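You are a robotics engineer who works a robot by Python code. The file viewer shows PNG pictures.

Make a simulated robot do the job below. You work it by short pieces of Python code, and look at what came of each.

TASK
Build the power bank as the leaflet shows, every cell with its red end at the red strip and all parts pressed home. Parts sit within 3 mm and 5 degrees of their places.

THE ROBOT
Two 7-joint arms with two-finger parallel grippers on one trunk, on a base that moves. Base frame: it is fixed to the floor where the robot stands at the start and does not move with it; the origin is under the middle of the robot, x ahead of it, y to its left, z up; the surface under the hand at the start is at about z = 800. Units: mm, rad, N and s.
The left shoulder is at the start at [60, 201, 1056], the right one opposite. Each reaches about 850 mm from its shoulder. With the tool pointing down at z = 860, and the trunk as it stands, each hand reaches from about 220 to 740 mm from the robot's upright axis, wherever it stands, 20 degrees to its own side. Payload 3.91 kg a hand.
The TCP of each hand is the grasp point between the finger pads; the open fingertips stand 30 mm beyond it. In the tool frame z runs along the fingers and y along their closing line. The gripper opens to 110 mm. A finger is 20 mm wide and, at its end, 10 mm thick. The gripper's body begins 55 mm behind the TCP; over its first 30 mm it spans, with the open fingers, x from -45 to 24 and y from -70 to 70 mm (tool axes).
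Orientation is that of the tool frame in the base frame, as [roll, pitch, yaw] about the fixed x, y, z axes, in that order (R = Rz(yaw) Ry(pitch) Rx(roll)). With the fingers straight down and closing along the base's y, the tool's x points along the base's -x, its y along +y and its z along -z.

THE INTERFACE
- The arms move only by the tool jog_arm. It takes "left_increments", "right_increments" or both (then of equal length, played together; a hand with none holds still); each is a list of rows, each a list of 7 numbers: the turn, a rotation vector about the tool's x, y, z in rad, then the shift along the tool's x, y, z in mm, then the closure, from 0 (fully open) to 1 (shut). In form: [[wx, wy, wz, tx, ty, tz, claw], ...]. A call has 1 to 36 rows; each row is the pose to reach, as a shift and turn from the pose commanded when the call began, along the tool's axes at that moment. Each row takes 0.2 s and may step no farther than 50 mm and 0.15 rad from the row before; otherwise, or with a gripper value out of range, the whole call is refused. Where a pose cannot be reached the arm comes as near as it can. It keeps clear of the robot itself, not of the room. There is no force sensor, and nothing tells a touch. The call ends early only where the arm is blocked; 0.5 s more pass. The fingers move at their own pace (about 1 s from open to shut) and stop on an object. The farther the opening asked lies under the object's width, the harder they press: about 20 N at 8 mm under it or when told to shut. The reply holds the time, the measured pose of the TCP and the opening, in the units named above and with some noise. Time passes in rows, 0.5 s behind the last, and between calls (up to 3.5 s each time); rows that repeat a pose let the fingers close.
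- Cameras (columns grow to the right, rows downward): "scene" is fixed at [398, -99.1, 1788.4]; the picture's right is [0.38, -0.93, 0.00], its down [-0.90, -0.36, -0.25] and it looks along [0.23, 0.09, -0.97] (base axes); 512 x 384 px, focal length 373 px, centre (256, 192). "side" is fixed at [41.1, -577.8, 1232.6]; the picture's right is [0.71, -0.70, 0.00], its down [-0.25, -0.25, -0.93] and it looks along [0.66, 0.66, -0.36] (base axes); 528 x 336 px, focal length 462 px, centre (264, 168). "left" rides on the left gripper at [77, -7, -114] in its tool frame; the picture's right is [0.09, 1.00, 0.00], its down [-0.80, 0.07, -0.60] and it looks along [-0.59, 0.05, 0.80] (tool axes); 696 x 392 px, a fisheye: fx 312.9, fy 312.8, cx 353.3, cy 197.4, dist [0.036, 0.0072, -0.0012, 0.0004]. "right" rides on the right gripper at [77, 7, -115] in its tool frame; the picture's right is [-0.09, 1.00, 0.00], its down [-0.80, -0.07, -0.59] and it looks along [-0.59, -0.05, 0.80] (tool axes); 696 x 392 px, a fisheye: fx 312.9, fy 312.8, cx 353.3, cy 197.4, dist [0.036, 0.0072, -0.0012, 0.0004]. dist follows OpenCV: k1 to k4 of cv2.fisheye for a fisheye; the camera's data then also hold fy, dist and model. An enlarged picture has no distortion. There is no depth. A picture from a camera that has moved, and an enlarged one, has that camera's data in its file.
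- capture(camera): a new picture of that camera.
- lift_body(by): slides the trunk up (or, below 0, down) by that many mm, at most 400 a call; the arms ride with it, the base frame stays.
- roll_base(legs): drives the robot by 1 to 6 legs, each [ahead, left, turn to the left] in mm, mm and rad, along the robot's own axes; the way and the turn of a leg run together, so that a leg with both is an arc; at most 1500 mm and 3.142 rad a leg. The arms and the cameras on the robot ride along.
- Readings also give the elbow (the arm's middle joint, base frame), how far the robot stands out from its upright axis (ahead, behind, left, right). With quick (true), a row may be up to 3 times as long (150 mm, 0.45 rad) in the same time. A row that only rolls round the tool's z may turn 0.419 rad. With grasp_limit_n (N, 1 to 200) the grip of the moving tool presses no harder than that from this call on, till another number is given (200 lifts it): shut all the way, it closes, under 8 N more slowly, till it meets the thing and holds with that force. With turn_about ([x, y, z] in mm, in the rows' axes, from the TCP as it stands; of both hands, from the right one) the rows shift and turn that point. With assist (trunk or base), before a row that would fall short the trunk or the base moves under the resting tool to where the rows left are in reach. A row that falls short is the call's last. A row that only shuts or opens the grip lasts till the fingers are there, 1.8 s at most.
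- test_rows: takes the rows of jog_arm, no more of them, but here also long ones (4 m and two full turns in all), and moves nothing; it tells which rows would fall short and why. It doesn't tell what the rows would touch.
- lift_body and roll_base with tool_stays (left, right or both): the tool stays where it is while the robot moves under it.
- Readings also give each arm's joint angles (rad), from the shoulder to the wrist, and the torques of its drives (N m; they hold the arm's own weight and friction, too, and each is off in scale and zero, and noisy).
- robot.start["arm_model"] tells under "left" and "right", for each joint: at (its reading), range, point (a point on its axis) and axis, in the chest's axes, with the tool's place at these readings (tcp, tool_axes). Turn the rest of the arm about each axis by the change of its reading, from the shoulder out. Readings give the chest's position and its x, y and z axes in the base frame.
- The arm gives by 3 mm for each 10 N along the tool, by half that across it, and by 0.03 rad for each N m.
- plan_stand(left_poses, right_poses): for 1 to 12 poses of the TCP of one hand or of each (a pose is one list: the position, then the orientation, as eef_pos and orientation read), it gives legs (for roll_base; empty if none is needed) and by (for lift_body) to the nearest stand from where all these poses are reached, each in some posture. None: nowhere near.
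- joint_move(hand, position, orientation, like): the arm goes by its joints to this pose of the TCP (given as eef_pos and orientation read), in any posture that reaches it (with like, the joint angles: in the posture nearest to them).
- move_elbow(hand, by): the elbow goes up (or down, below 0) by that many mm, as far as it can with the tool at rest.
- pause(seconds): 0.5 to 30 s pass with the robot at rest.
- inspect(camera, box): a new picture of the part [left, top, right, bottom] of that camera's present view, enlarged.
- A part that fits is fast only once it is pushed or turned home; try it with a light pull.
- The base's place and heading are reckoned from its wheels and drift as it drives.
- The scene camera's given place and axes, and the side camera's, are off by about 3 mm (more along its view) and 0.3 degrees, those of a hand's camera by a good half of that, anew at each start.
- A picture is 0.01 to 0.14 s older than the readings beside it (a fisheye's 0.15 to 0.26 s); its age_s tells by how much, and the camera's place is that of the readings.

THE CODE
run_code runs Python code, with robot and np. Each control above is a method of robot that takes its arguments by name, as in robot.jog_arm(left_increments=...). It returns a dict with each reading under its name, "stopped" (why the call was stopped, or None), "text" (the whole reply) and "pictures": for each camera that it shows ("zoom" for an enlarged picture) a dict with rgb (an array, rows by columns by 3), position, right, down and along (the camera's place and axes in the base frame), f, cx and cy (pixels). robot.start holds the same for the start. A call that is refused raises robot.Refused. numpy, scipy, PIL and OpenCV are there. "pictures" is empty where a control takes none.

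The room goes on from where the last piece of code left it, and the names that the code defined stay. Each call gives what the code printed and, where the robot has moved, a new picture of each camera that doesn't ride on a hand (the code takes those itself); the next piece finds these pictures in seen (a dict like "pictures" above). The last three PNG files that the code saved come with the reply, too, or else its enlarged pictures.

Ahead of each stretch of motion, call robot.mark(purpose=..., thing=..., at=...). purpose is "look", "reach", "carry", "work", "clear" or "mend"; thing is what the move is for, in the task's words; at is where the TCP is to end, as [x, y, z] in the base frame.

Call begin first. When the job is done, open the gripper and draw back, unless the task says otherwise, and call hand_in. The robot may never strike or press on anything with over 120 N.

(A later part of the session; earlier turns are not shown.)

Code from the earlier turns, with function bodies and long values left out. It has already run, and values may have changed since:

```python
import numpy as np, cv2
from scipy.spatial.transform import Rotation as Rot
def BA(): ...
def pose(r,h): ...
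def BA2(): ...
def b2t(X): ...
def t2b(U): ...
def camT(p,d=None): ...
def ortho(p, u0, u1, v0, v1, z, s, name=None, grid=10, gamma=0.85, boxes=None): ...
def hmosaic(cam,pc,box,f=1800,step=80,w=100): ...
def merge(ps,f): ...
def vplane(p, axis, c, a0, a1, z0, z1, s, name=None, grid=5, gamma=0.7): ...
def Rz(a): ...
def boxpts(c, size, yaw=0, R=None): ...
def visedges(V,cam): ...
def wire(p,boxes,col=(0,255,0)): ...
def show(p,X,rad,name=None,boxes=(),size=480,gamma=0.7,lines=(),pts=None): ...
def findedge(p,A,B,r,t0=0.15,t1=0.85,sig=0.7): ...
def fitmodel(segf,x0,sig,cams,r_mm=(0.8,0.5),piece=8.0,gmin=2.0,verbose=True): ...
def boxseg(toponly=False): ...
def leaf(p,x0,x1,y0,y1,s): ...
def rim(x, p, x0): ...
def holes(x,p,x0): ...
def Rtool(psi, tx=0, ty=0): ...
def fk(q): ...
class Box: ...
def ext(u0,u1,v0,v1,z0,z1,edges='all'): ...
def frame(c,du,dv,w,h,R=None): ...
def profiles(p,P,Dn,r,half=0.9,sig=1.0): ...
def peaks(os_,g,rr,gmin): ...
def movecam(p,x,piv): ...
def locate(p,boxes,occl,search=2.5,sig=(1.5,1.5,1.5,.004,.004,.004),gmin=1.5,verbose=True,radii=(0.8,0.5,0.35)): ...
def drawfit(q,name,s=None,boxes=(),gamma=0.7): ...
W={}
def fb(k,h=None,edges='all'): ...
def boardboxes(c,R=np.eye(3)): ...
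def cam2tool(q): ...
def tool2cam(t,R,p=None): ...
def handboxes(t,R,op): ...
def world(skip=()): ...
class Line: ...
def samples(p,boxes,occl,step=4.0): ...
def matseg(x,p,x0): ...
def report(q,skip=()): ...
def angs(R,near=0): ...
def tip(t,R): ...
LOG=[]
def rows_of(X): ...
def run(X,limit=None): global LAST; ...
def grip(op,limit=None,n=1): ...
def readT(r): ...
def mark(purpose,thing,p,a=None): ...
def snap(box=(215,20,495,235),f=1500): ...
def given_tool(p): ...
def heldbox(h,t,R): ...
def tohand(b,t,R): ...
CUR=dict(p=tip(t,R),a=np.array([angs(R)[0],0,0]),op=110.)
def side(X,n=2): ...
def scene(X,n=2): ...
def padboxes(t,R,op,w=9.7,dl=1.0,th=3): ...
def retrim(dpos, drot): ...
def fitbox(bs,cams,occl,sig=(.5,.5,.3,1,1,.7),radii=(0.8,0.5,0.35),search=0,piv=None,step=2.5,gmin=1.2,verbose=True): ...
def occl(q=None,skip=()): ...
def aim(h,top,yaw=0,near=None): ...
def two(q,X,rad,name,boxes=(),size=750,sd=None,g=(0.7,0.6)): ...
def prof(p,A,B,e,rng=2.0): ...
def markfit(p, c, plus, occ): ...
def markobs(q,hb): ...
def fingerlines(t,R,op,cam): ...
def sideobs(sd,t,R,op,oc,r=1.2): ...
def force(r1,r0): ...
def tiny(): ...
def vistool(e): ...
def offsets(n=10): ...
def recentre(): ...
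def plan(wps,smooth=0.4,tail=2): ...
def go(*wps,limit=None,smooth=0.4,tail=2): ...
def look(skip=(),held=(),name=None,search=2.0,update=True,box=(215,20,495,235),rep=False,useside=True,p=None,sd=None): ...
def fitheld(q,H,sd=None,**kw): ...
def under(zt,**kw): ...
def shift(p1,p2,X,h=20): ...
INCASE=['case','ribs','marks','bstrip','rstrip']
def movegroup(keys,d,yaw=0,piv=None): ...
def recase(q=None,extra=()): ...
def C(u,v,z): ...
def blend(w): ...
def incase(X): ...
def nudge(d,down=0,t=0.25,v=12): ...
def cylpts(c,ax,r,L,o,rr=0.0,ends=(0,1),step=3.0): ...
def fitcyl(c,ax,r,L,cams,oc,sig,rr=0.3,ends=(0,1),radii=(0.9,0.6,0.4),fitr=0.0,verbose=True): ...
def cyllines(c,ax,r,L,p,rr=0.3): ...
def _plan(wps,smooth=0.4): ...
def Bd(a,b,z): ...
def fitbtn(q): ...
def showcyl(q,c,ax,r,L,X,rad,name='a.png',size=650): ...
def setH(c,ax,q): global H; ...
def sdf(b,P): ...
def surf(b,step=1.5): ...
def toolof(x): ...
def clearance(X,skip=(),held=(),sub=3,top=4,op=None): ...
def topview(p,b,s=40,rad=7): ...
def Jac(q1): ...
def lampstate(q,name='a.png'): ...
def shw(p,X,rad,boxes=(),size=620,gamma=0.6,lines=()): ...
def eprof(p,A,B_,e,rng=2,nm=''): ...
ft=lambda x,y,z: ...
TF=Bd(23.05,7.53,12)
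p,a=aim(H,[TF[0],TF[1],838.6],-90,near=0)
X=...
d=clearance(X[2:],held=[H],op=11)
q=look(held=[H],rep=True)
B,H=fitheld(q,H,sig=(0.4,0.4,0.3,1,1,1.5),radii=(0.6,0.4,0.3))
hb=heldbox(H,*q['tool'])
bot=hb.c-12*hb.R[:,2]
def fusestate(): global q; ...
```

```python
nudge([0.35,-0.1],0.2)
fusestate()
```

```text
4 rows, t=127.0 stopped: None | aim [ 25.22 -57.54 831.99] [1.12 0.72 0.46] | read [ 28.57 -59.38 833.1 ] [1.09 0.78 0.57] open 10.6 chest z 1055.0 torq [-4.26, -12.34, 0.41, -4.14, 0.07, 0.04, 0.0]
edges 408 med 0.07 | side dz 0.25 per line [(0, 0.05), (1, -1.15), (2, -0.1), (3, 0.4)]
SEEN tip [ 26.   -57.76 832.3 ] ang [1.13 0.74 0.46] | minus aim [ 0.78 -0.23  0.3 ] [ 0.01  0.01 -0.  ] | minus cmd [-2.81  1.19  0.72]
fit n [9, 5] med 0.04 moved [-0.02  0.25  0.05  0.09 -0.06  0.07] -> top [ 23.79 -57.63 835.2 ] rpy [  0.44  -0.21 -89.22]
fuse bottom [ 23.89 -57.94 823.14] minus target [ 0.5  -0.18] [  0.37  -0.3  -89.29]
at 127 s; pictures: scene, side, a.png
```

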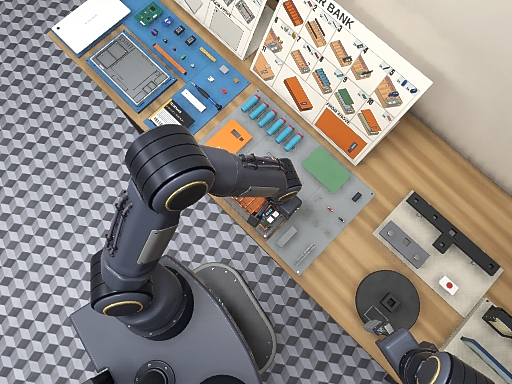

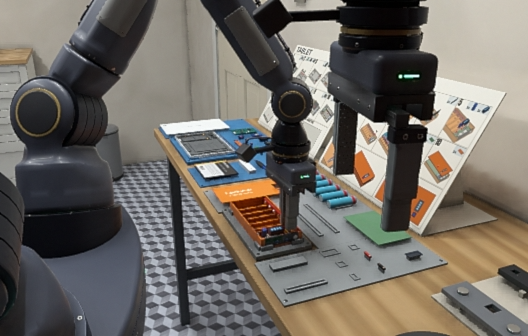

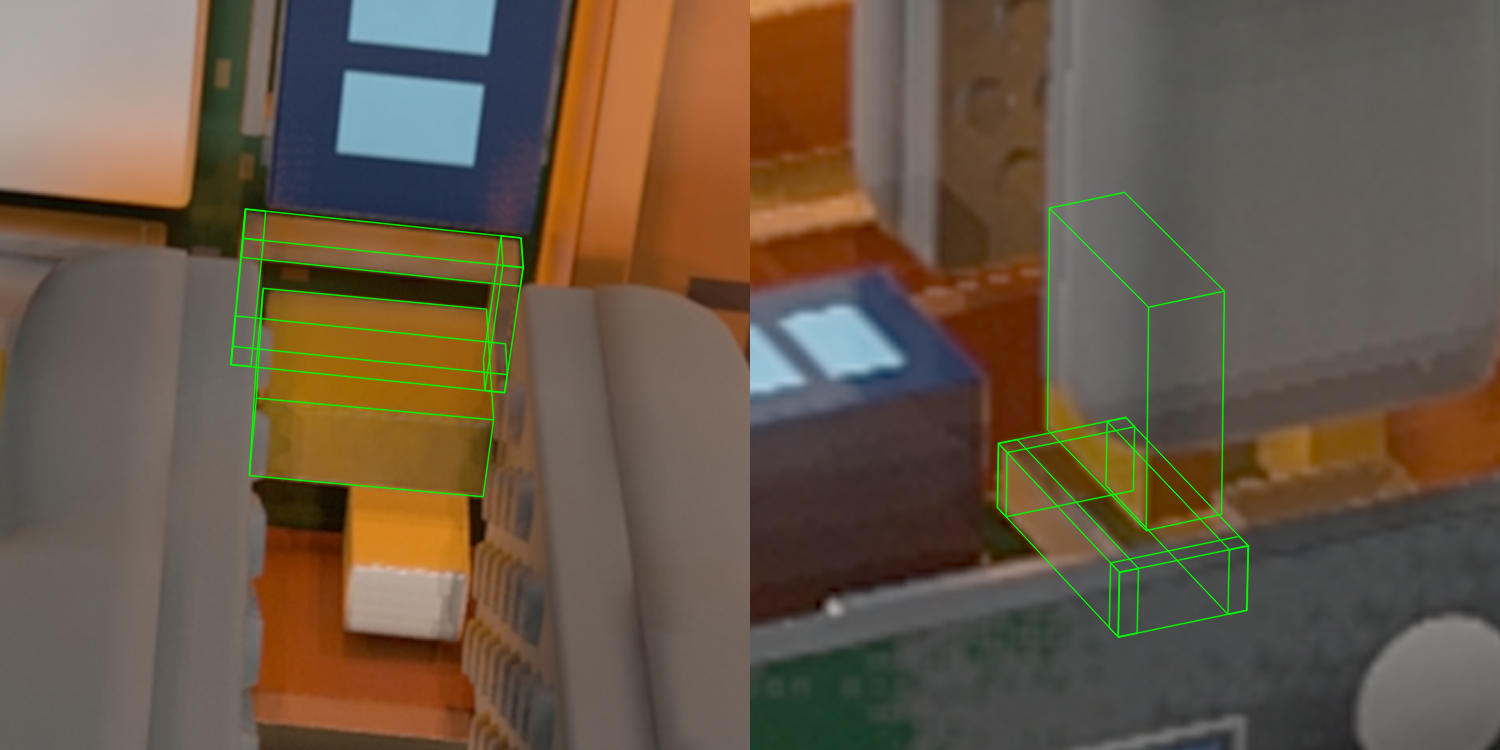

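```python
FREE=LOG[-1]['r']
go(dict(p=CUR['p']+[-0.15,0.05,-2.5],v=8),smooth=0.2)
fusestate(); print(force(LOG[-1]['r'],FREE))
```

```text
5 rows, t=128.1 stopped: None | aim [ 25.85 -57.71 829.8 ] [1.13 0.74 0.46] | read [ 28.41 -59.23 831.3 ] [1.09 0.78 0.57] open 10.6 chest z 1055.0 torq [-3.95, -12.58, 0.88, -4.34, 0.06, -0.03, 0.0]
edges 384 med 0.07 | side dz -1.35 per line [(1, -0.3), (2, -0.1), (3, -1.3)]
SEEN tip [ 25.88 -58.22 829.54] ang [1.12 0.68 0.44] | minus aim [ 0.03 -0.51 -0.26] [-0.01 -0.06 -0.02] | minus cmd [-2.79  0.7   0.46]
fit n [10] med 0.02 moved [ 0.01 -0.02  0.04  0.05  0.84 -0.39] -> top [ 23.7  -58.35 832.42] rpy [ -0.44  -0.18 -89.69]
fuse bottom [ 23.77 -58.38 820.38] minus target [ 0.38 -0.62] [  0.4   -0.24 -89.3 ]
[-0.32  0.21 -0.22]
at 128 s; pictures: scene, side, a.png
```

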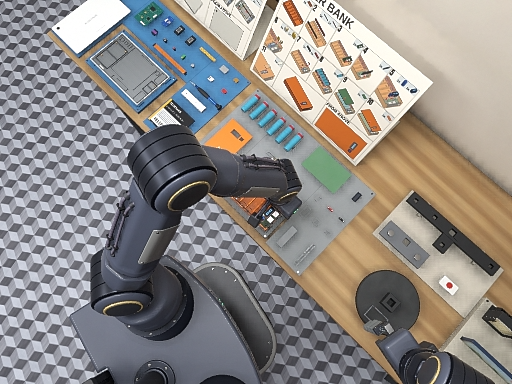

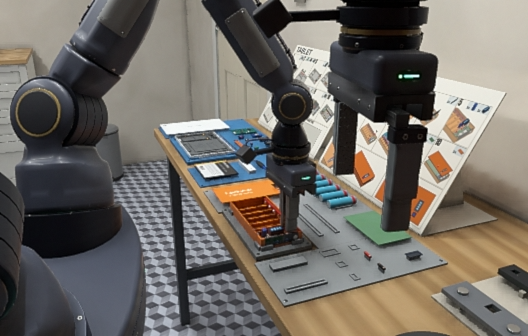

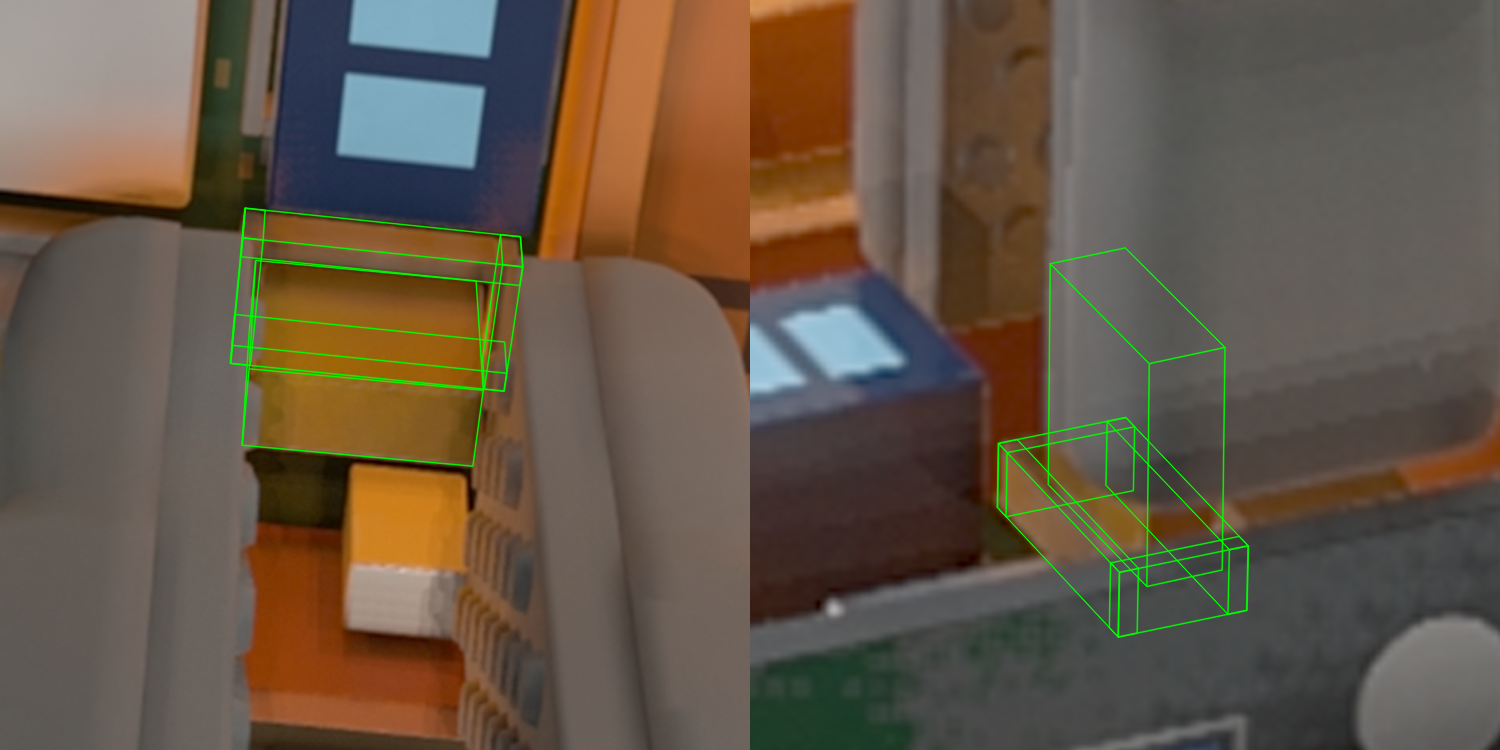

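```python
mark('work','fuse',[CUR['p'][0],CUR['p'][1],830.4],CUR['a'])
x0=np.r_[CUR['p'],CUR['a'],15]
CUR['op']=15
X=np.vstack([x0,plan([dict(p=CUR['p']+[-0.4,0.3,3.4],v=15)],smooth=0.2,tail=1)])
run(X)
FS=Box(TF,(11,4,12),yaw=-90+0.2)
q=look()
B=fitbox([FS],[q,q['sd']],occl(q),sig=(0.5,0.5,0.7,1,1,2),search=1.0,step=1.5)
two(q,TF,18,'a.png',boxes=[FS])
```

```text
5 rows, t=129.9 stopped: None | aim [ 25.48 -57.92 832.94] [1.12 0.68 0.44] | read [ 27.41 -59.84 834.3 ] [1.09 0.78 0.69] open 14.5 chest z 1055.0 torq [-4.66, -12.63, 0.22, -3.72, 0.01, 0.1, 0.01]
edges 424 med 0.08 | side dz 0.25 per line [(0, -0.15), (1, -0.1), (2, -0.3), (3, 0.4)]
SEEN tip [ 26.13 -57.5  832.59] ang [1.12 0.74 0.55] | minus aim [ 0.65  0.41 -0.34] [0.   0.07 0.11] | minus cmd [-2.13  1.09  0.12]
fit n [34, 7] med 0.02 moved [ 0.07 -0.14  0.2   0.06  0.11 -0.29] -> top [ 23.45 -57.9  830.6 ] rpy [ -0.11   0.06 -90.09]
at 130 s; pictures: scene, side, a.png
```

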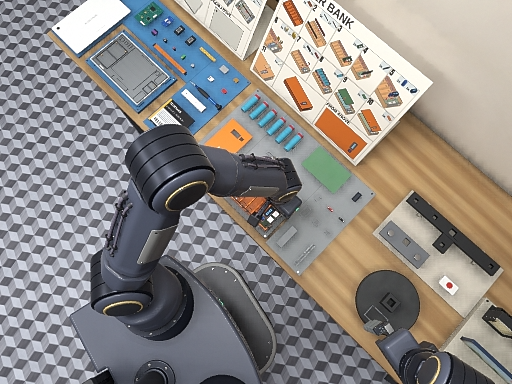

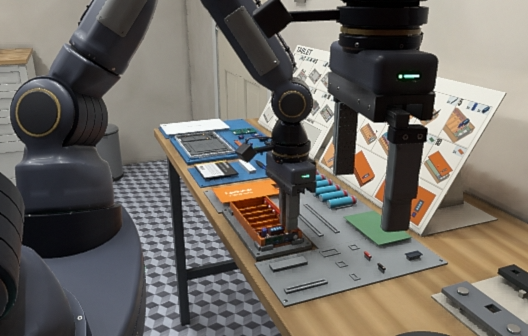

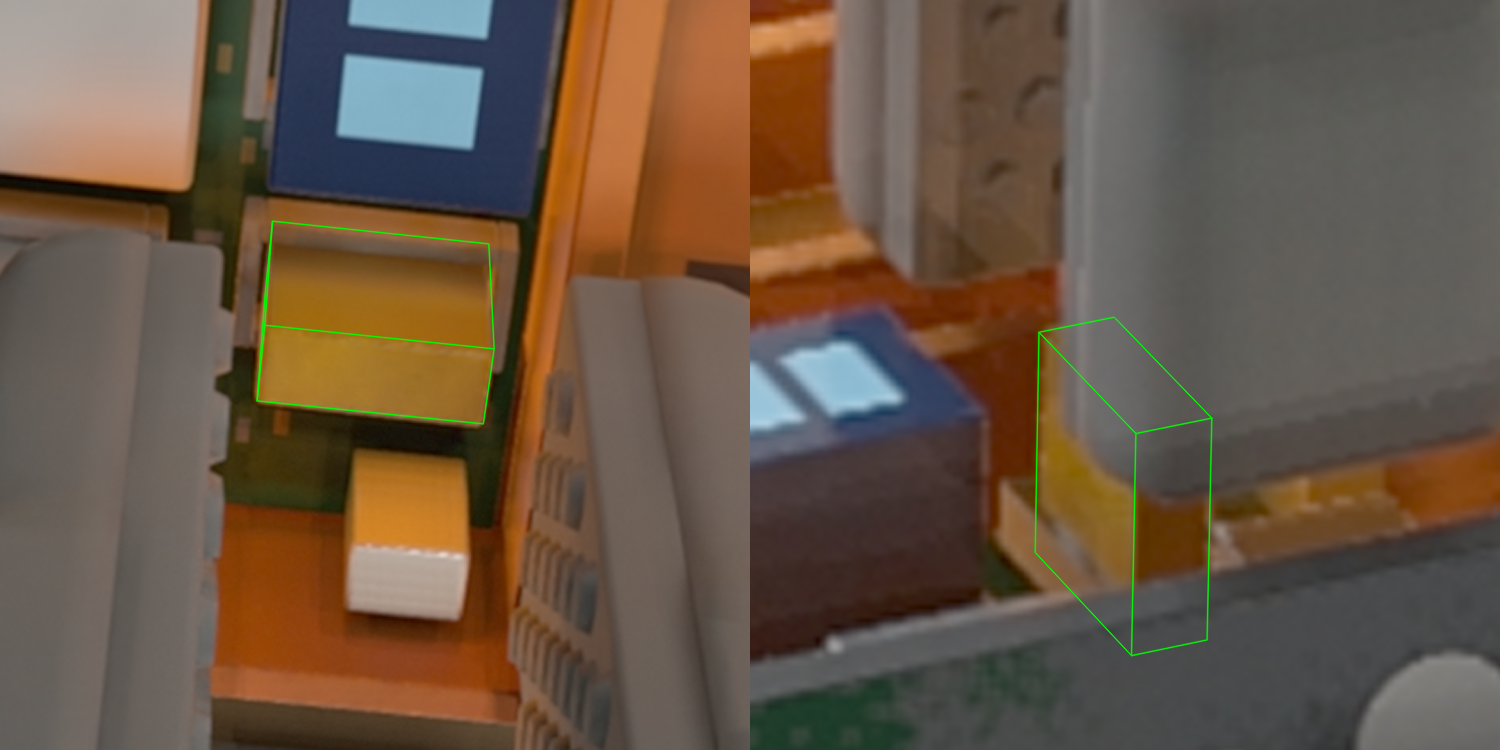

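```python
W['fuseS']=[FS]; INCASE.append('fuseS')
FREE=LOG[-1]['r']
x0=np.r_[CUR['p'],CUR['a'],0]; CUR['op']=0
X=np.vstack([x0,plan([dict(p=[25.9,-57.6,820.3],v=22)],smooth=0.2,tail=2)])
run(X,limit=10)
q=under(830.3,search=1.5)
two(q,TF,22,'a.png',boxes=W['fuseS'])
```

```text
7 rows, t=132.3 stopped: None | aim [ 25.9 -57.6 820.3] [1.12 0.74 0.55] | read [ 25.93 -58.4  830.7 ] [1.03 0.89 0.46] open 0.1 chest z 1056.4 torq [-1.97, -4.34, -0.06, -1.45, 0.07, -0.68, -0.01]
edges 402 med 0.08 | side dz 0.80 per line [(2, -0.35), (3, 0.8)]
SEEN tip [ 25.13 -58.12 830.12] ang [1.09 0.91 0.3 ] | minus aim [-0.77 -0.52 -0.18] [-0.04  0.16 -0.25] | minus cmd [-2.96  0.61  9.94]
force [-4.25  1.6  27.36]
at 132 s; pictures: scene, side, a.png
```

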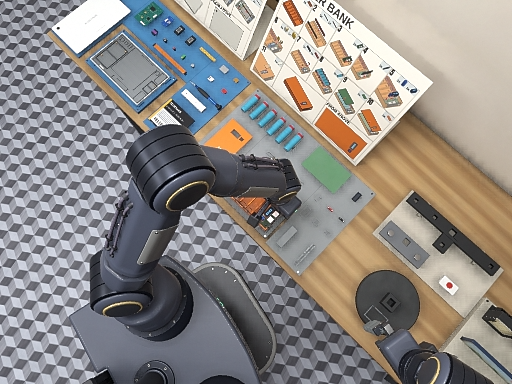

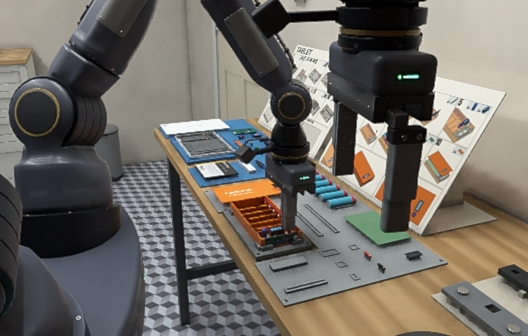

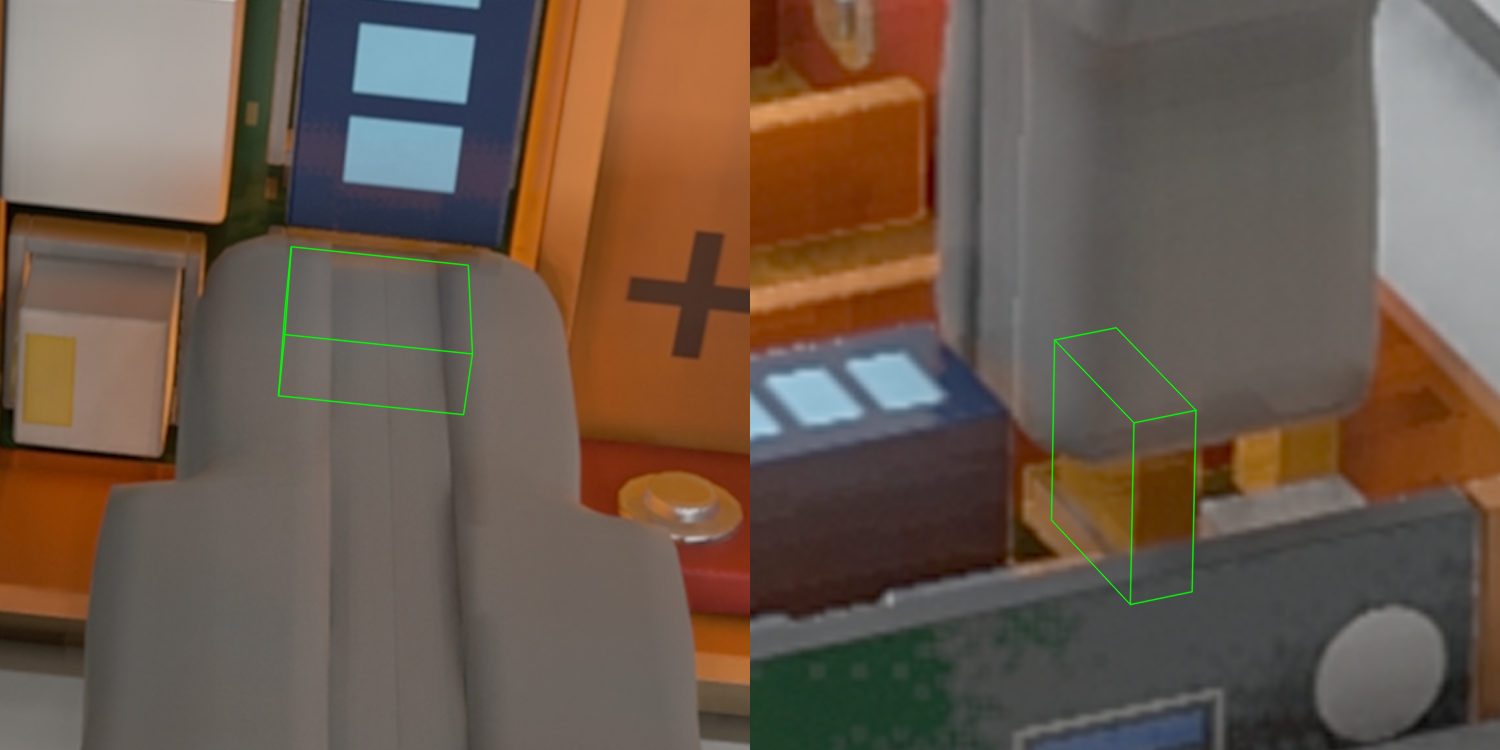

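```python
recentre()
bp=W['blink'][0].c; hp_=bp+[0,6.0,0]
X=plan([dict(dz=28,v=70),dict(p=[45,-95,852],a=[-20,0,0],op=0),dict(p=[hp_[0]-8,hp_[1]+10,842],a=[-88,0,0],op=17),dict(p=[hp_[0],hp_[1],830],a=[-90,0,0],v=80),dict(p=[hp_[0],hp_[1],819.5],v=50)])
print(X); d=clearance(X[2:])
t=robot.test_rows(left_increments=np.array(rows_of(X)).tolist())['text']; print(t[:300])
assert d>2.5 and 'every row is in reach' in t
mark('reach','black link',[hp_[0],hp_[1],811.7],[-90,0,0])
run(X,limit=8)
q=look(skip=['blink'],rep=True)
B=fitbox(W['blink'],[q,q['sd']],occl(q,['blink']),sig=(0.7,0.7,0.2,0.05,0.05,2),search=1.5,step=1.5)
two(q,bp,18,'a.png',boxes=B)
```

```text
[[  25.39  -57.43  823.96    1.12    0.74    0.45    0.  ]
 [  25.39  -57.43  833.89    1.12    0.74    0.45    0.  ]
 [  26.88  -60.28  844.7    -0.48    0.68    0.42    0.  ]
 [  31.82  -69.75  849.63   -5.81    0.49    0.3     0.  ]
 [  38.9   -83.28  850.91  -13.42    0.23    0.14    0.  ]
 [  46.34  -95.99  851.39  -21.07    0.05    0.03    0.  ]
 [  54.29 -107.37  850.72  -28.72   -0.      0.      0.  ]
 [  62.44 -118.23  849.59  -36.37   -0.      0.      0.  ]
 [  70.59 -129.08  848.47  -44.02   -0.      0.     17.  ]
 [  78.74 -139.94  847.34  -51.67   -0.      0.     17.  ]
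 [  86.89 -150.8   846.22  -59.32   -0.      0.     17.  ]
 [  95.04 -161.65  845.09  -66.97   -0.      0.     17.  ]
 [ 103.19 -172.51  843.97  -74.62   -0.      0.     17.  ]
 [ 111.32 -183.33  842.67  -82.16   -0.      0.     17.  ]
 [ 119.   -193.33  838.03  -87.57   -0.      0.     17.  ]
 [ 124.   -199.69  829.22  -89.64   -0.      0.     17.  ]
 [ 125.45 -201.5   821.94  -90.     -0.      0.     17.  ]
 [ 125.45 -201.5   819.5   -90.      0.      0.     17.  ]
 [ 125.45 -201.5   819.5   -90.      0.      0.     17.  ]
 [ 125.45 -201.5   819.5   -90.      0.      0.     17.  ]]
clearance: [(('hand', 'blink', 0), 8.7, 15), (('hand', 'case', 0), 11.3, 0), (('hand', 'disp', 0), 12.0, 0), (('hand', 'fuseS', 0), 14.2, 0)]
every row is in reach
20 rows, t=136.4 stopped: None | aim [ 125.45 -201.5   819.5 ] [-90.   0.   0.] | read [ 128.28 -204.35  820.  ] [-89.67   0.26  -0.11] open 17.0 chest z 1055.8 torq [-5.5, -18.82, 2.06, -4.85, 0.05, -0.03, 0.03]
edges 131 med 0.06 | side dz 0.55 per line [(0, 0.55), (1, 0.5), (2, 0.45), (3, 0.55)]
SEEN tip [ 125.9  -203.16  819.57] ang [-89.76   0.15  -0.22] | minus aim [ 0.45 -1.66  0.07] [ 0.24  0.15 -0.22] | minus cmd [-1.7   0.02 -0.34]
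mat(19) [ 0.   -0.03]; rlink(18) [ 0.02 -0.03]; win(21) [0.05 0.09]; pad(9) [-0.03 -0.12]; nests(64) [-0.02  0.03]
fit n [42, 28] med 0.05 moved [ 0.07 -0.06 -0.12  0.   -0.01  0.27] -> top [ 125.52 -207.56  813.43] rpy [ 0.   -0.01  0.27]
at 136 s; pictures: scene, side, a.png
```

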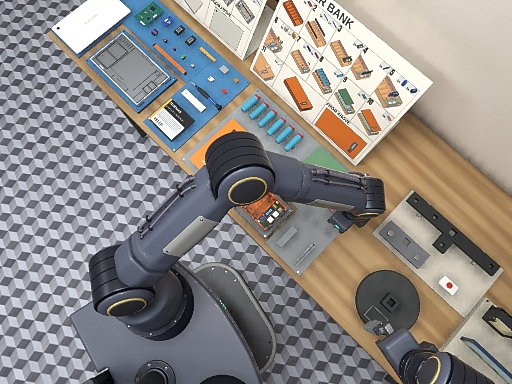

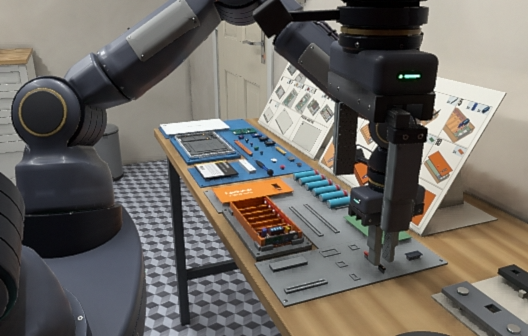

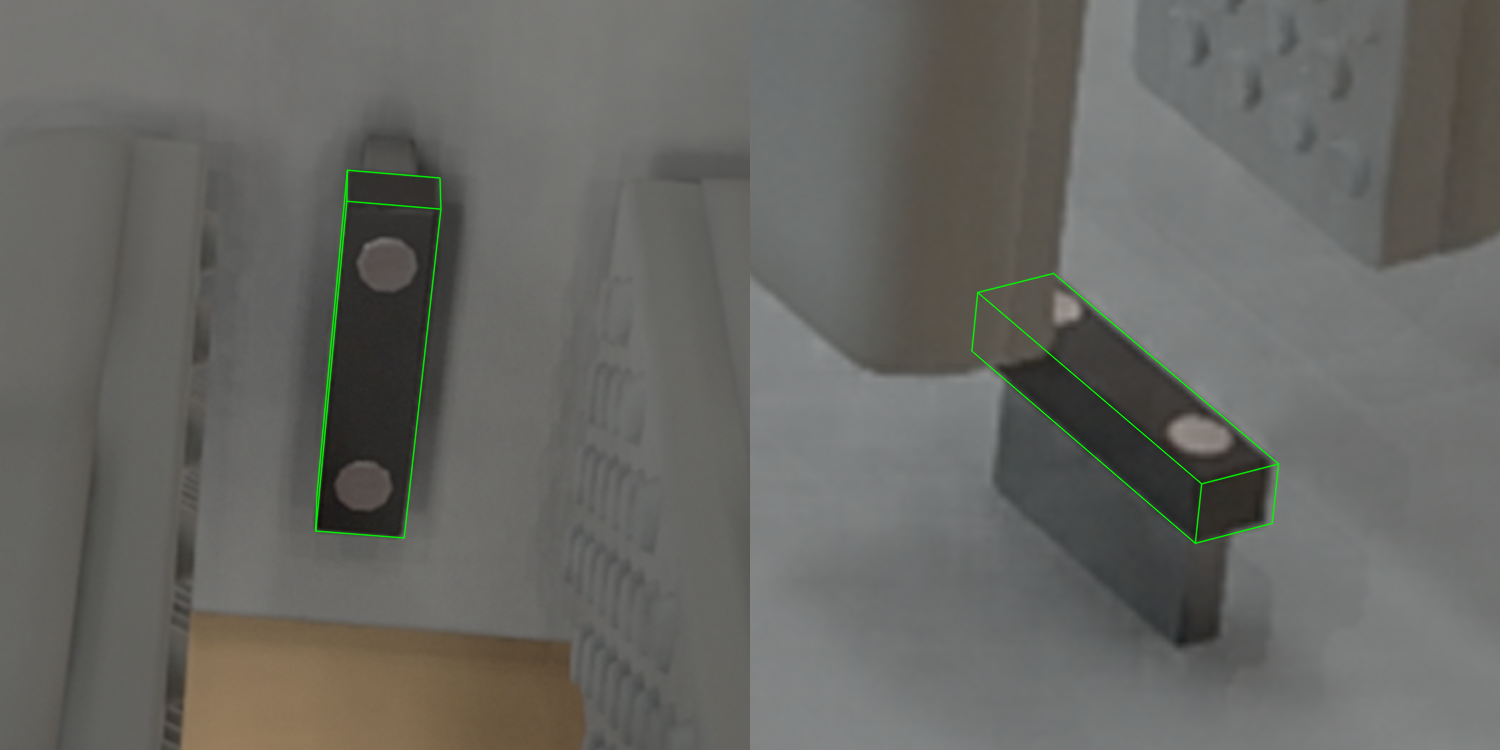

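```python
W['blink']=B; bp=B[0].c
go(dict(p=[bp[0]+0.15,bp[1]+6.7,816.5],v=25),dict(p=[bp[0]+0.15,bp[1]+6.7,811.6],v=22),smooth=0.2,tail=1)
q=look(skip=['blink'],rep=True)
B=fitbox(W['blink'],[q,q['sd']],occl(q,['blink']),sig=(0.7,0.7,0.2,0.05,0.05,2),search=1.0,step=1.5)
h=tohand(B[0],*q['tool']); print('in hand',h.c, Rot.from_matrix(h.R).as_euler('xyz',degrees=True))
two(q,bp,18,'a.png',boxes=B+handboxes(*q['tool'],CUR['opm'])[:4:2])
```

```text
4 rows, t=137.4 stopped: None | aim [ 125.67 -200.86  811.6 ] [-89.76   0.15  -0.22] | read [ 127.27 -201.86  812.8 ] [-90.3    0.21  -0.11] open 17.0 chest z 1055.8 torq [-5.8, -18.06, 1.76, -4.86, 0.0, -0.04, 0.05]
edges 134 med 0.06 | side dz 0.15 per line [(0, 0.2), (1, 0.15), (2, 0.15), (3, 0.2)]
SEEN tip [ 125.82 -199.77  812.53] ang [-90.18   0.15  -0.25] | minus aim [0.14 1.09 0.93] [-0.42 -0.01 -0.02] | minus cmd [-1.63  1.11  0.6 ]
mat(18) [ 0.   -0.03]; rlink(18) [0.02 0.01]; win(16) [0.07 0.09]; pad(10) [-0.04 -0.06]; nests(72) [-0.02  0.01]
fit n [42, 33] med 0.05 moved [ 0.03 -0.02 -0.02  0.01 -0.01 -0.3 ] -> top [ 125.55 -207.58  813.41] rpy [ 0.01 -0.02 -0.04]
in hand [-7.82 -0.24 29.16] [-179.75    0.16   89.86]
at 137 s; pictures: scene, side, a.png
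```

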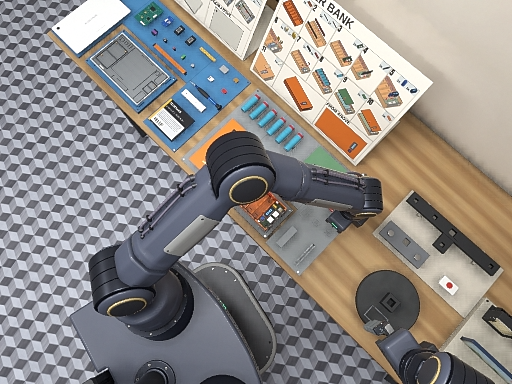

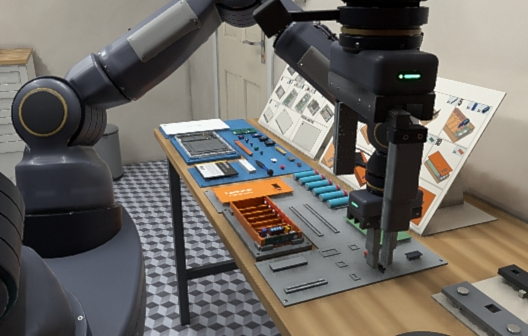

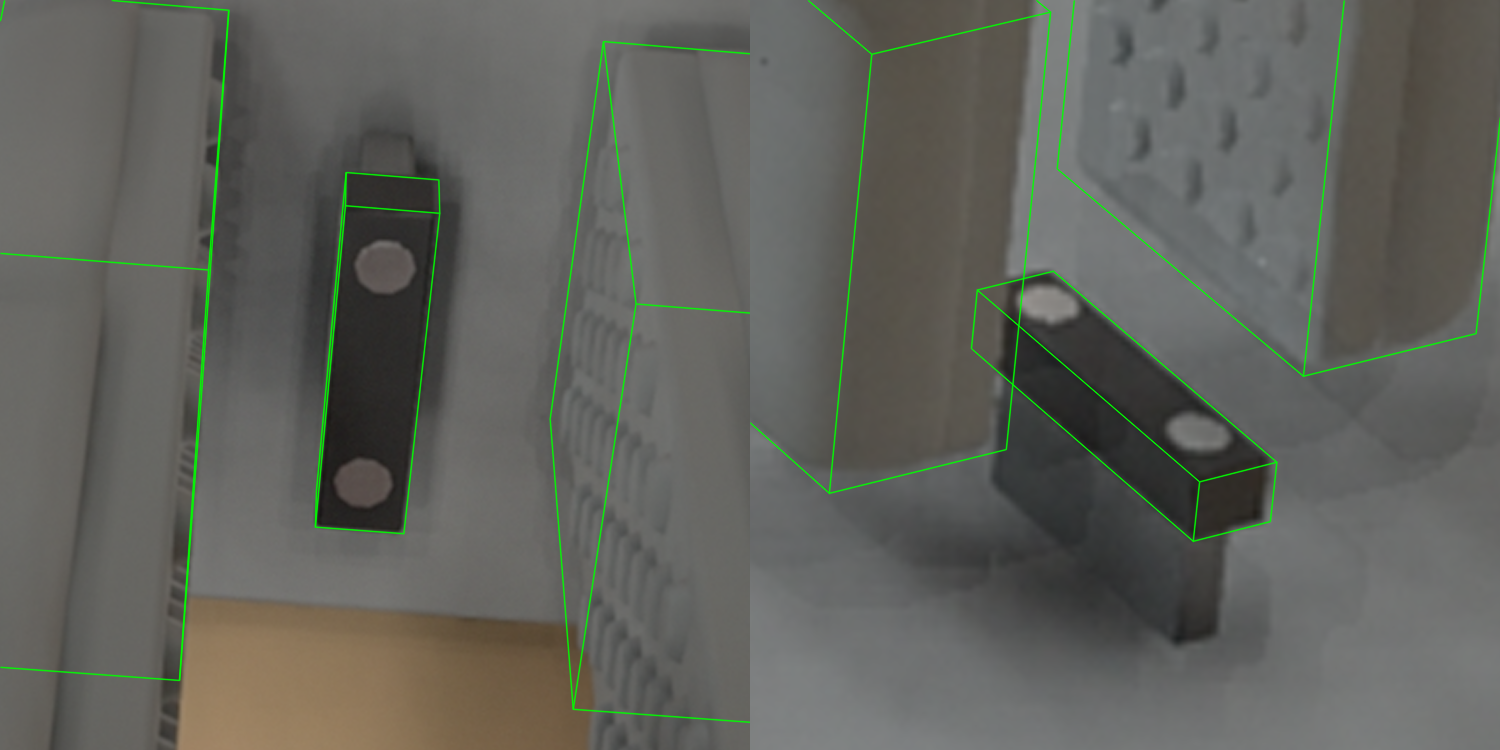

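```python
W['blink']=B
x=np.r_[CUR['p']+[-0.1,-0.3,-1.0],CUR['a'],CUR['op']]
run(np.array([x,np.r_[x[:6],0]]),limit=8)
q=look(skip=['blink'],rep=True)
B=fitbox(W['blink'],[q,q['sd']],occl(q,['blink']),sig=(0.5,0.5,0.2,1,1,1),radii=(0.6,0.4,0.3),step=1.5)
H=tohand(B[0],*q['tool']); print('in hand',H.c, Rot.from_matrix(H.R).as_euler('xyz',degrees=True))
two(q,bp,18,'a.png',boxes=B)
```

```text
2 rows, t=139.1 stopped: None | aim [ 125.72 -200.07  811.53] [-90.18   0.15  -0.25] | read [ 126.93 -201.37  811.9 ] [-90.19   0.09  -0.52] open 3.6 chest z 1055.8 torq [-5.24, -17.49, 1.62, -4.88, -0.01, 0.02, 0.04]
edges 131 med 0.06 | side dz 0.35 per line [(0, -1.0), (1, 0.4), (2, 0.35), (3, 0.35)]
SEEN tip [ 125.39 -200.27  811.22] ang [-90.2   -0.01  -0.49] | minus aim [-0.33 -0.21 -0.32] [-0.02 -0.15 -0.24] | minus cmd [-1.96  0.9   0.28]
mat(18) [-0.   -0.03]; rlink(18) [0.03 0.01]; win(16) [0.06 0.09]; pad(9) [-0.03 -0.07]; nests(70) [-0.02  0.01]
fit n [11] med 0.02 moved [-0.1   0.42  0.07 -0.06  0.01  0.1 ] -> top [ 125.46 -207.15  813.48] rpy [-0.05 -0.01  0.06]
in hand [-6.9   0.09 27.8 ] [-179.57    0.01   89.74]
at 139 s; pictures: scene, side, a.png
```

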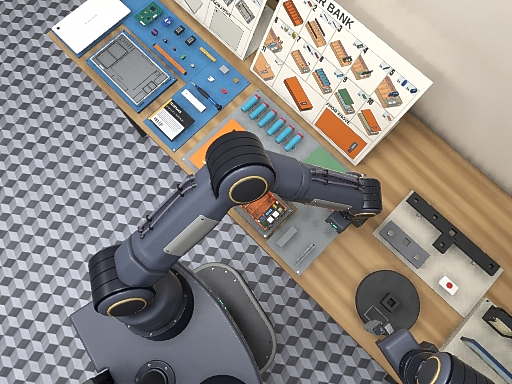

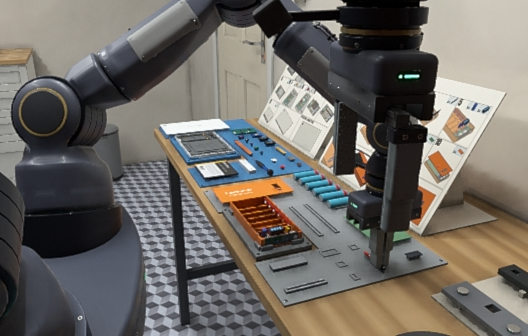

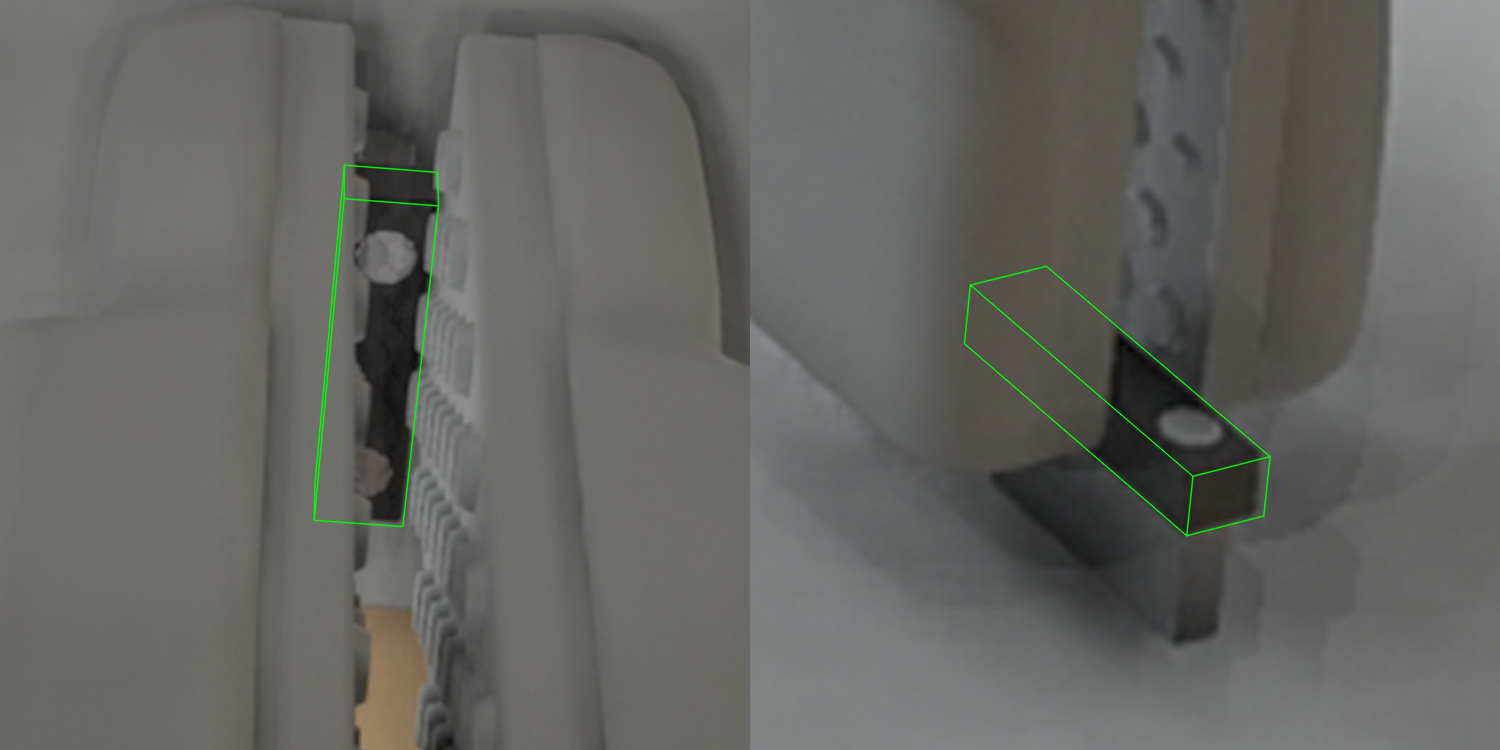

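```python
H=Box(np.array([H.c[0],0.0,H.c[2]]),(4.0,18,3.2),R=H.R)
del W['blink']
recase()
TB=C(-35.2,-49.1,832.4); print(TB)
recentre()
p,a=aim(H,[TB[0],TB[1],841.0],0,near=-90); a=[-90+0.2,0,0]; print(p,a,CUR)
X=plan([dict(dz=22,v=70),dict(p=[70,-145,852],a=a),dict(p=[p[0]+10,p[1]-10,853]),dict(p=[p[0],p[1],845],v=70),dict(p=p,v=40)])
print(len(X)); print(X[:,:6])
d=clearance(X[2:],held=[H],op=4); assert d>1.5
mark('carry','black link',[p[0],p[1],833.7],a)
run(X)
q=look(held=[H],rep=True)
def linkstate(T,name='a.png',fit=True):
    if fit: fitheld(q,H,sig=(0.2,0.4,0.3,1,0.5,0.5),radii=(0.6,0.4,0.3),step=1.5)
    hb=heldbox(H,*q['tool']); print('link top',hb.c,'minus target',(hb.c-T),Rot.from_matrix(hb.R).as_euler('xyz',degrees=True))
    two(q,T,20,name,boxes=[hb,Box(T,(4,18,3.2))]+W['board'][3:5])
linkstate(TB)
```

```text
case at [0.13 0.16] yaw 0.18 moved [ 0.06 -0.11]
[-34.92 -49.05 832.4 ]
[-34.89 -42.17 838.75] [-89.8, 0, 0] {'p': array([ 124.79, -200.07,  811.23]), 'a': array([-90.  ,  -0.33,  -0.02]), 'op': 0.0, 'opm': 3.6}
14
[[ 124.79 -200.07  814.49  -90.     -0.33   -0.02]
 [ 124.26 -199.55  823.88  -90.     -0.32   -0.02]
 [ 115.   -190.24  834.83  -89.96   -0.27   -0.02]
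 [  94.53 -169.66  843.6   -89.89   -0.15   -0.01]
 [  70.55 -145.72  849.84  -89.82   -0.04   -0.  ]
 [  46.08 -121.6   852.25  -89.8    -0.     -0.  ]
 [  21.34  -97.39  852.51  -89.8     0.      0.  ]
 [  -3.31  -73.28  852.73  -89.8     0.      0.  ]
 [ -22.64  -54.32  850.9   -89.8     0.      0.  ]
 [ -32.28  -44.78  845.7   -89.8     0.      0.  ]
 [ -34.84  -42.22  840.61  -89.8     0.      0.  ]
 [ -34.89  -42.17  838.75  -89.8     0.      0.  ]
 [ -34.89  -42.17  838.75  -89.8     0.      0.  ]
 [ -34.89  -42.17  838.75  -89.8     0.      0.  ]]
clearance: [(('hand', 'btn', 0), 2.9, 10), (('held', 'case', 1), 4.5, 10), (('hand', 'case', 1), 5.4, 10), (('held', 'btn', 0), 5.7, 10)]
14 rows, t=142.0 stopped: None | aim [-34.89 -42.17 838.75] [-89.8   0.    0. ] | read [-31.94 -43.15 838.9 ] [-89.79   0.38  -0.  ] open 3.6 chest z 1055.8 torq [-3.49, -11.16, 1.79, -3.55, 0.12, 0.09, 0.01]
edges 222 med 0.04 | side dz 0.65 per line [(0, 0.65), (2, 0.7), (3, 0.6)]
SEEN tip [-34.6  -41.42 838.08] ang [-89.63  -0.04   0.16] | minus aim [ 0.29  0.75 -0.67] [ 0.17 -0.04  0.16] | minus cmd [-2.95  1.17 -0.37]
case(69) [0.03 0.01]; marks(43) [0.01 0.02]; bstrip(18) [0.01 0.  ]; rstrip(16) [-0.07  0.32]; board(29) [-0.05  0.02]; plate(12) [-0.    0.04]; disp(11) [ 0.04 -0.04]; lampS(15) [ 0.05 -0.14]; fuseS(9) [ 0.04 -0.18]
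fit n [13] med 0.03 moved [-0.01  0.2   0.19 -0.16 -0.04 -0.07] -> top [-34.57 -48.12 840.45] rpy [ 0.43 -0.09  0.57]
link top [-34.56 -48.33 840.26] minus target [0.36 0.73 7.86] [ 0.59 -0.05  0.64]
at 142 s; pictures: scene, side, a.png
```

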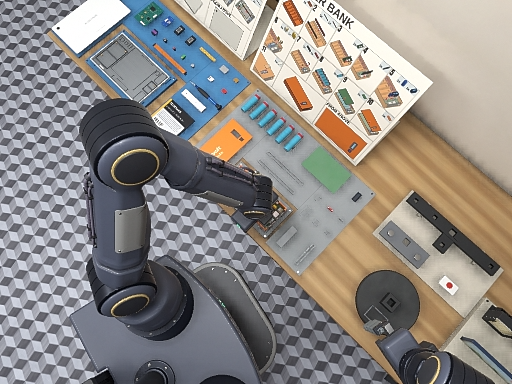

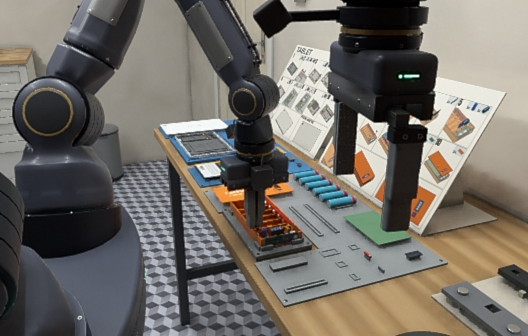

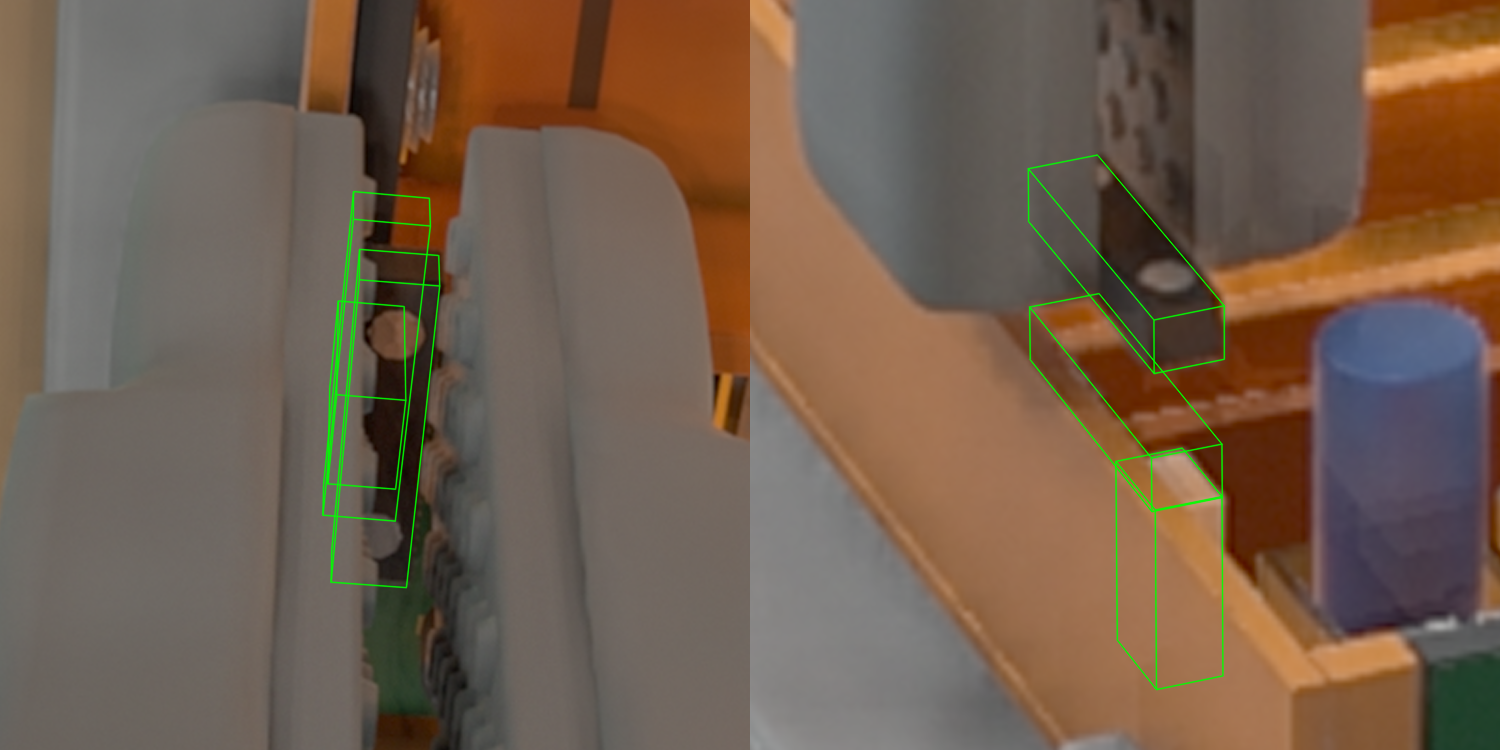

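```python
FREE=LOG[-1]['r']
nudge([-0.15,-0.3],4.5)
q=look(held=[H]); linkstate(TB); print(force(LOG[-1]['r'],FREE))
```

```text
7 rows, t=143.5 stopped: None | aim [-34.75 -41.72 833.58] [-89.63  -0.04   0.16] | read [-33.94 -43.55 834.9 ] [-89.79   0.38  -0.  ] open 3.6 chest z 1055.8 torq [-3.43, -10.92, 1.11, -3.11, 0.02, 0.1, -0.02]
edges 217 med 0.04 | side dz 0.40 per line [(0, 0.45), (2, 0.6), (3, 0.35)]
SEEN tip [-35.5  -42.24 834.61] ang [-89.67  -0.07   0.12] | minus aim [-0.75 -0.52  1.03] [-0.04 -0.03 -0.04] | minus cmd [-3.68  0.67  0.66]
fit n [12] med 0.07 moved [-0.05  0.25  0.18 -0.2  -0.03 -0.13] -> top [-35.51 -48.9  836.97] rpy [ 0.35 -0.11  0.47]
link top [-35.46 -49.15 836.79] minus target [-0.54 -0.1   4.39] [ 0.55 -0.08  0.59]
[ 0.5  -0.82  0.84]
at 144 s; pictures: scene, side, a.png
```

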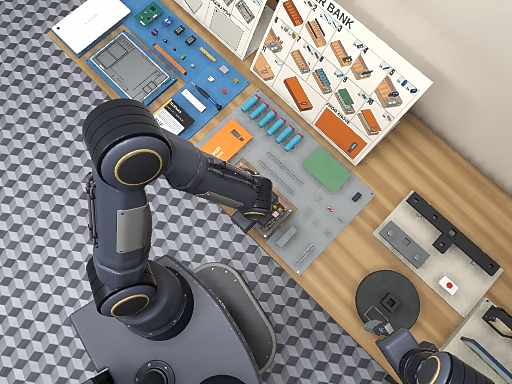

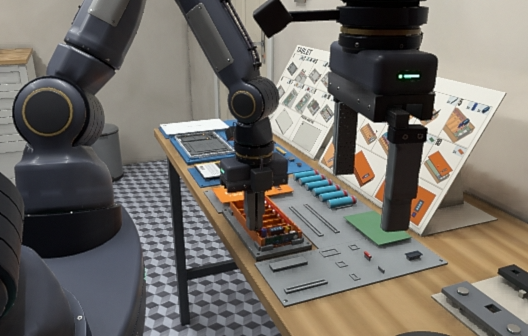

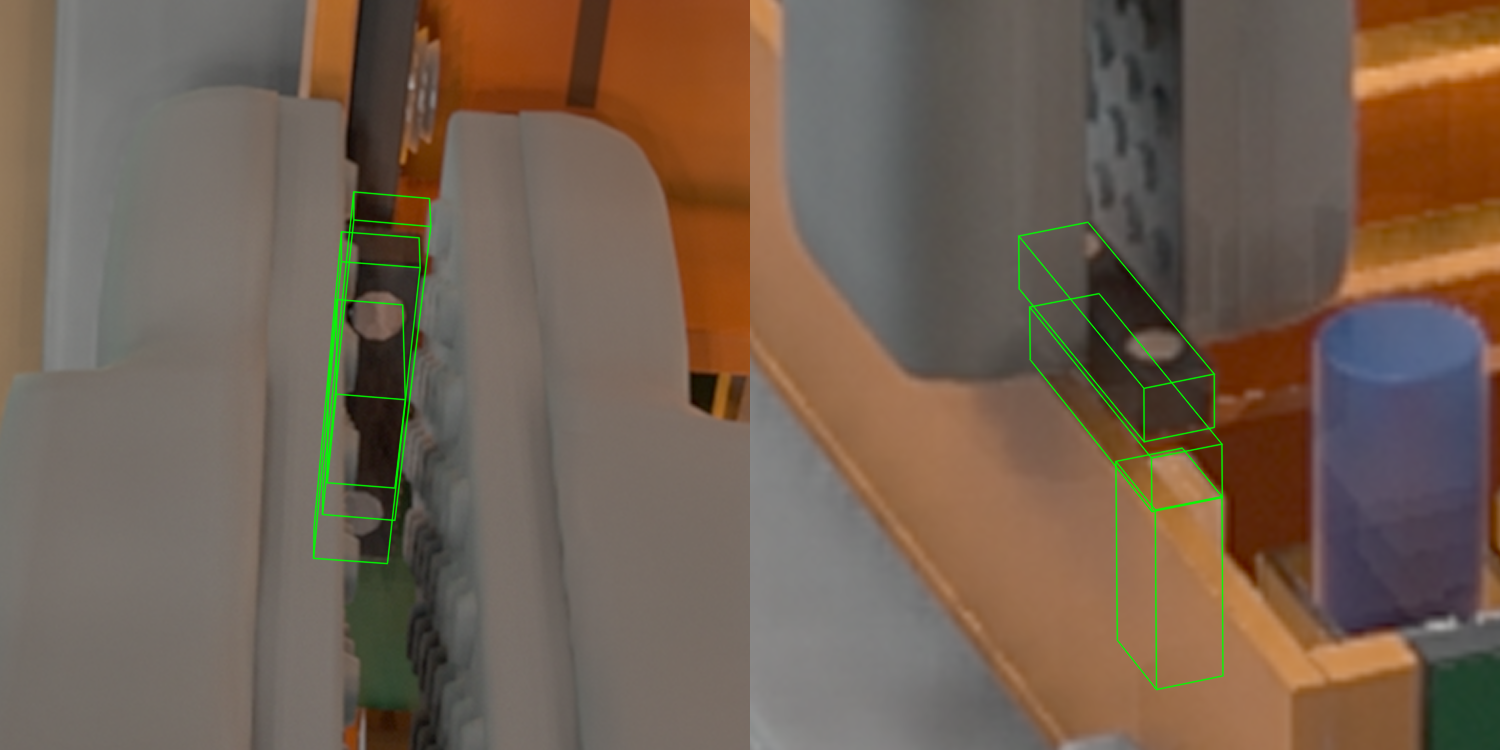

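```python
go(dict(p=CUR['p']+[0.1,0,-1.0],t=0.2),smooth=0.2,tail=1)
q=look(held=[H]); linkstate(TB); print(force(LOG[-1]['r'],FREE))
```

```text
3 rows, t=144.2 stopped: None | aim [-35.4  -42.24 833.61] [-89.67  -0.07   0.12] | read [-33.53 -43.49 834.6 ] [-89.79   0.38  -0.  ] open 3.6 chest z 1055.8 torq [-3.02, -10.52, 1.34, -2.86, 0.0, 0.03, -0.01]
edges 207 med 0.05 | side dz 0.30 per line [(0, 0.25), (2, 0.25), (3, 0.35)]
SEEN tip [-35.44 -41.72 833.73] ang [-89.65  -0.07   0.15] | minus aim [-0.05  0.53  0.13] [0.02 0.   0.03] | minus cmd [-3.72  1.2   0.79]
fit n [12] med 0.03 moved [-0.04  0.13  0.07 -0.13 -0.14 -0.04] -> top [-35.44 -48.49 835.99] rpy [ 0.46 -0.22  0.57]
link top [-35.4  -48.62 835.92] minus target [-0.48  0.43  3.52] [ 0.58 -0.08  0.61]
[ 0.54 -0.56  2.33]
at 144 s; pictures: scene, side, a.png
```

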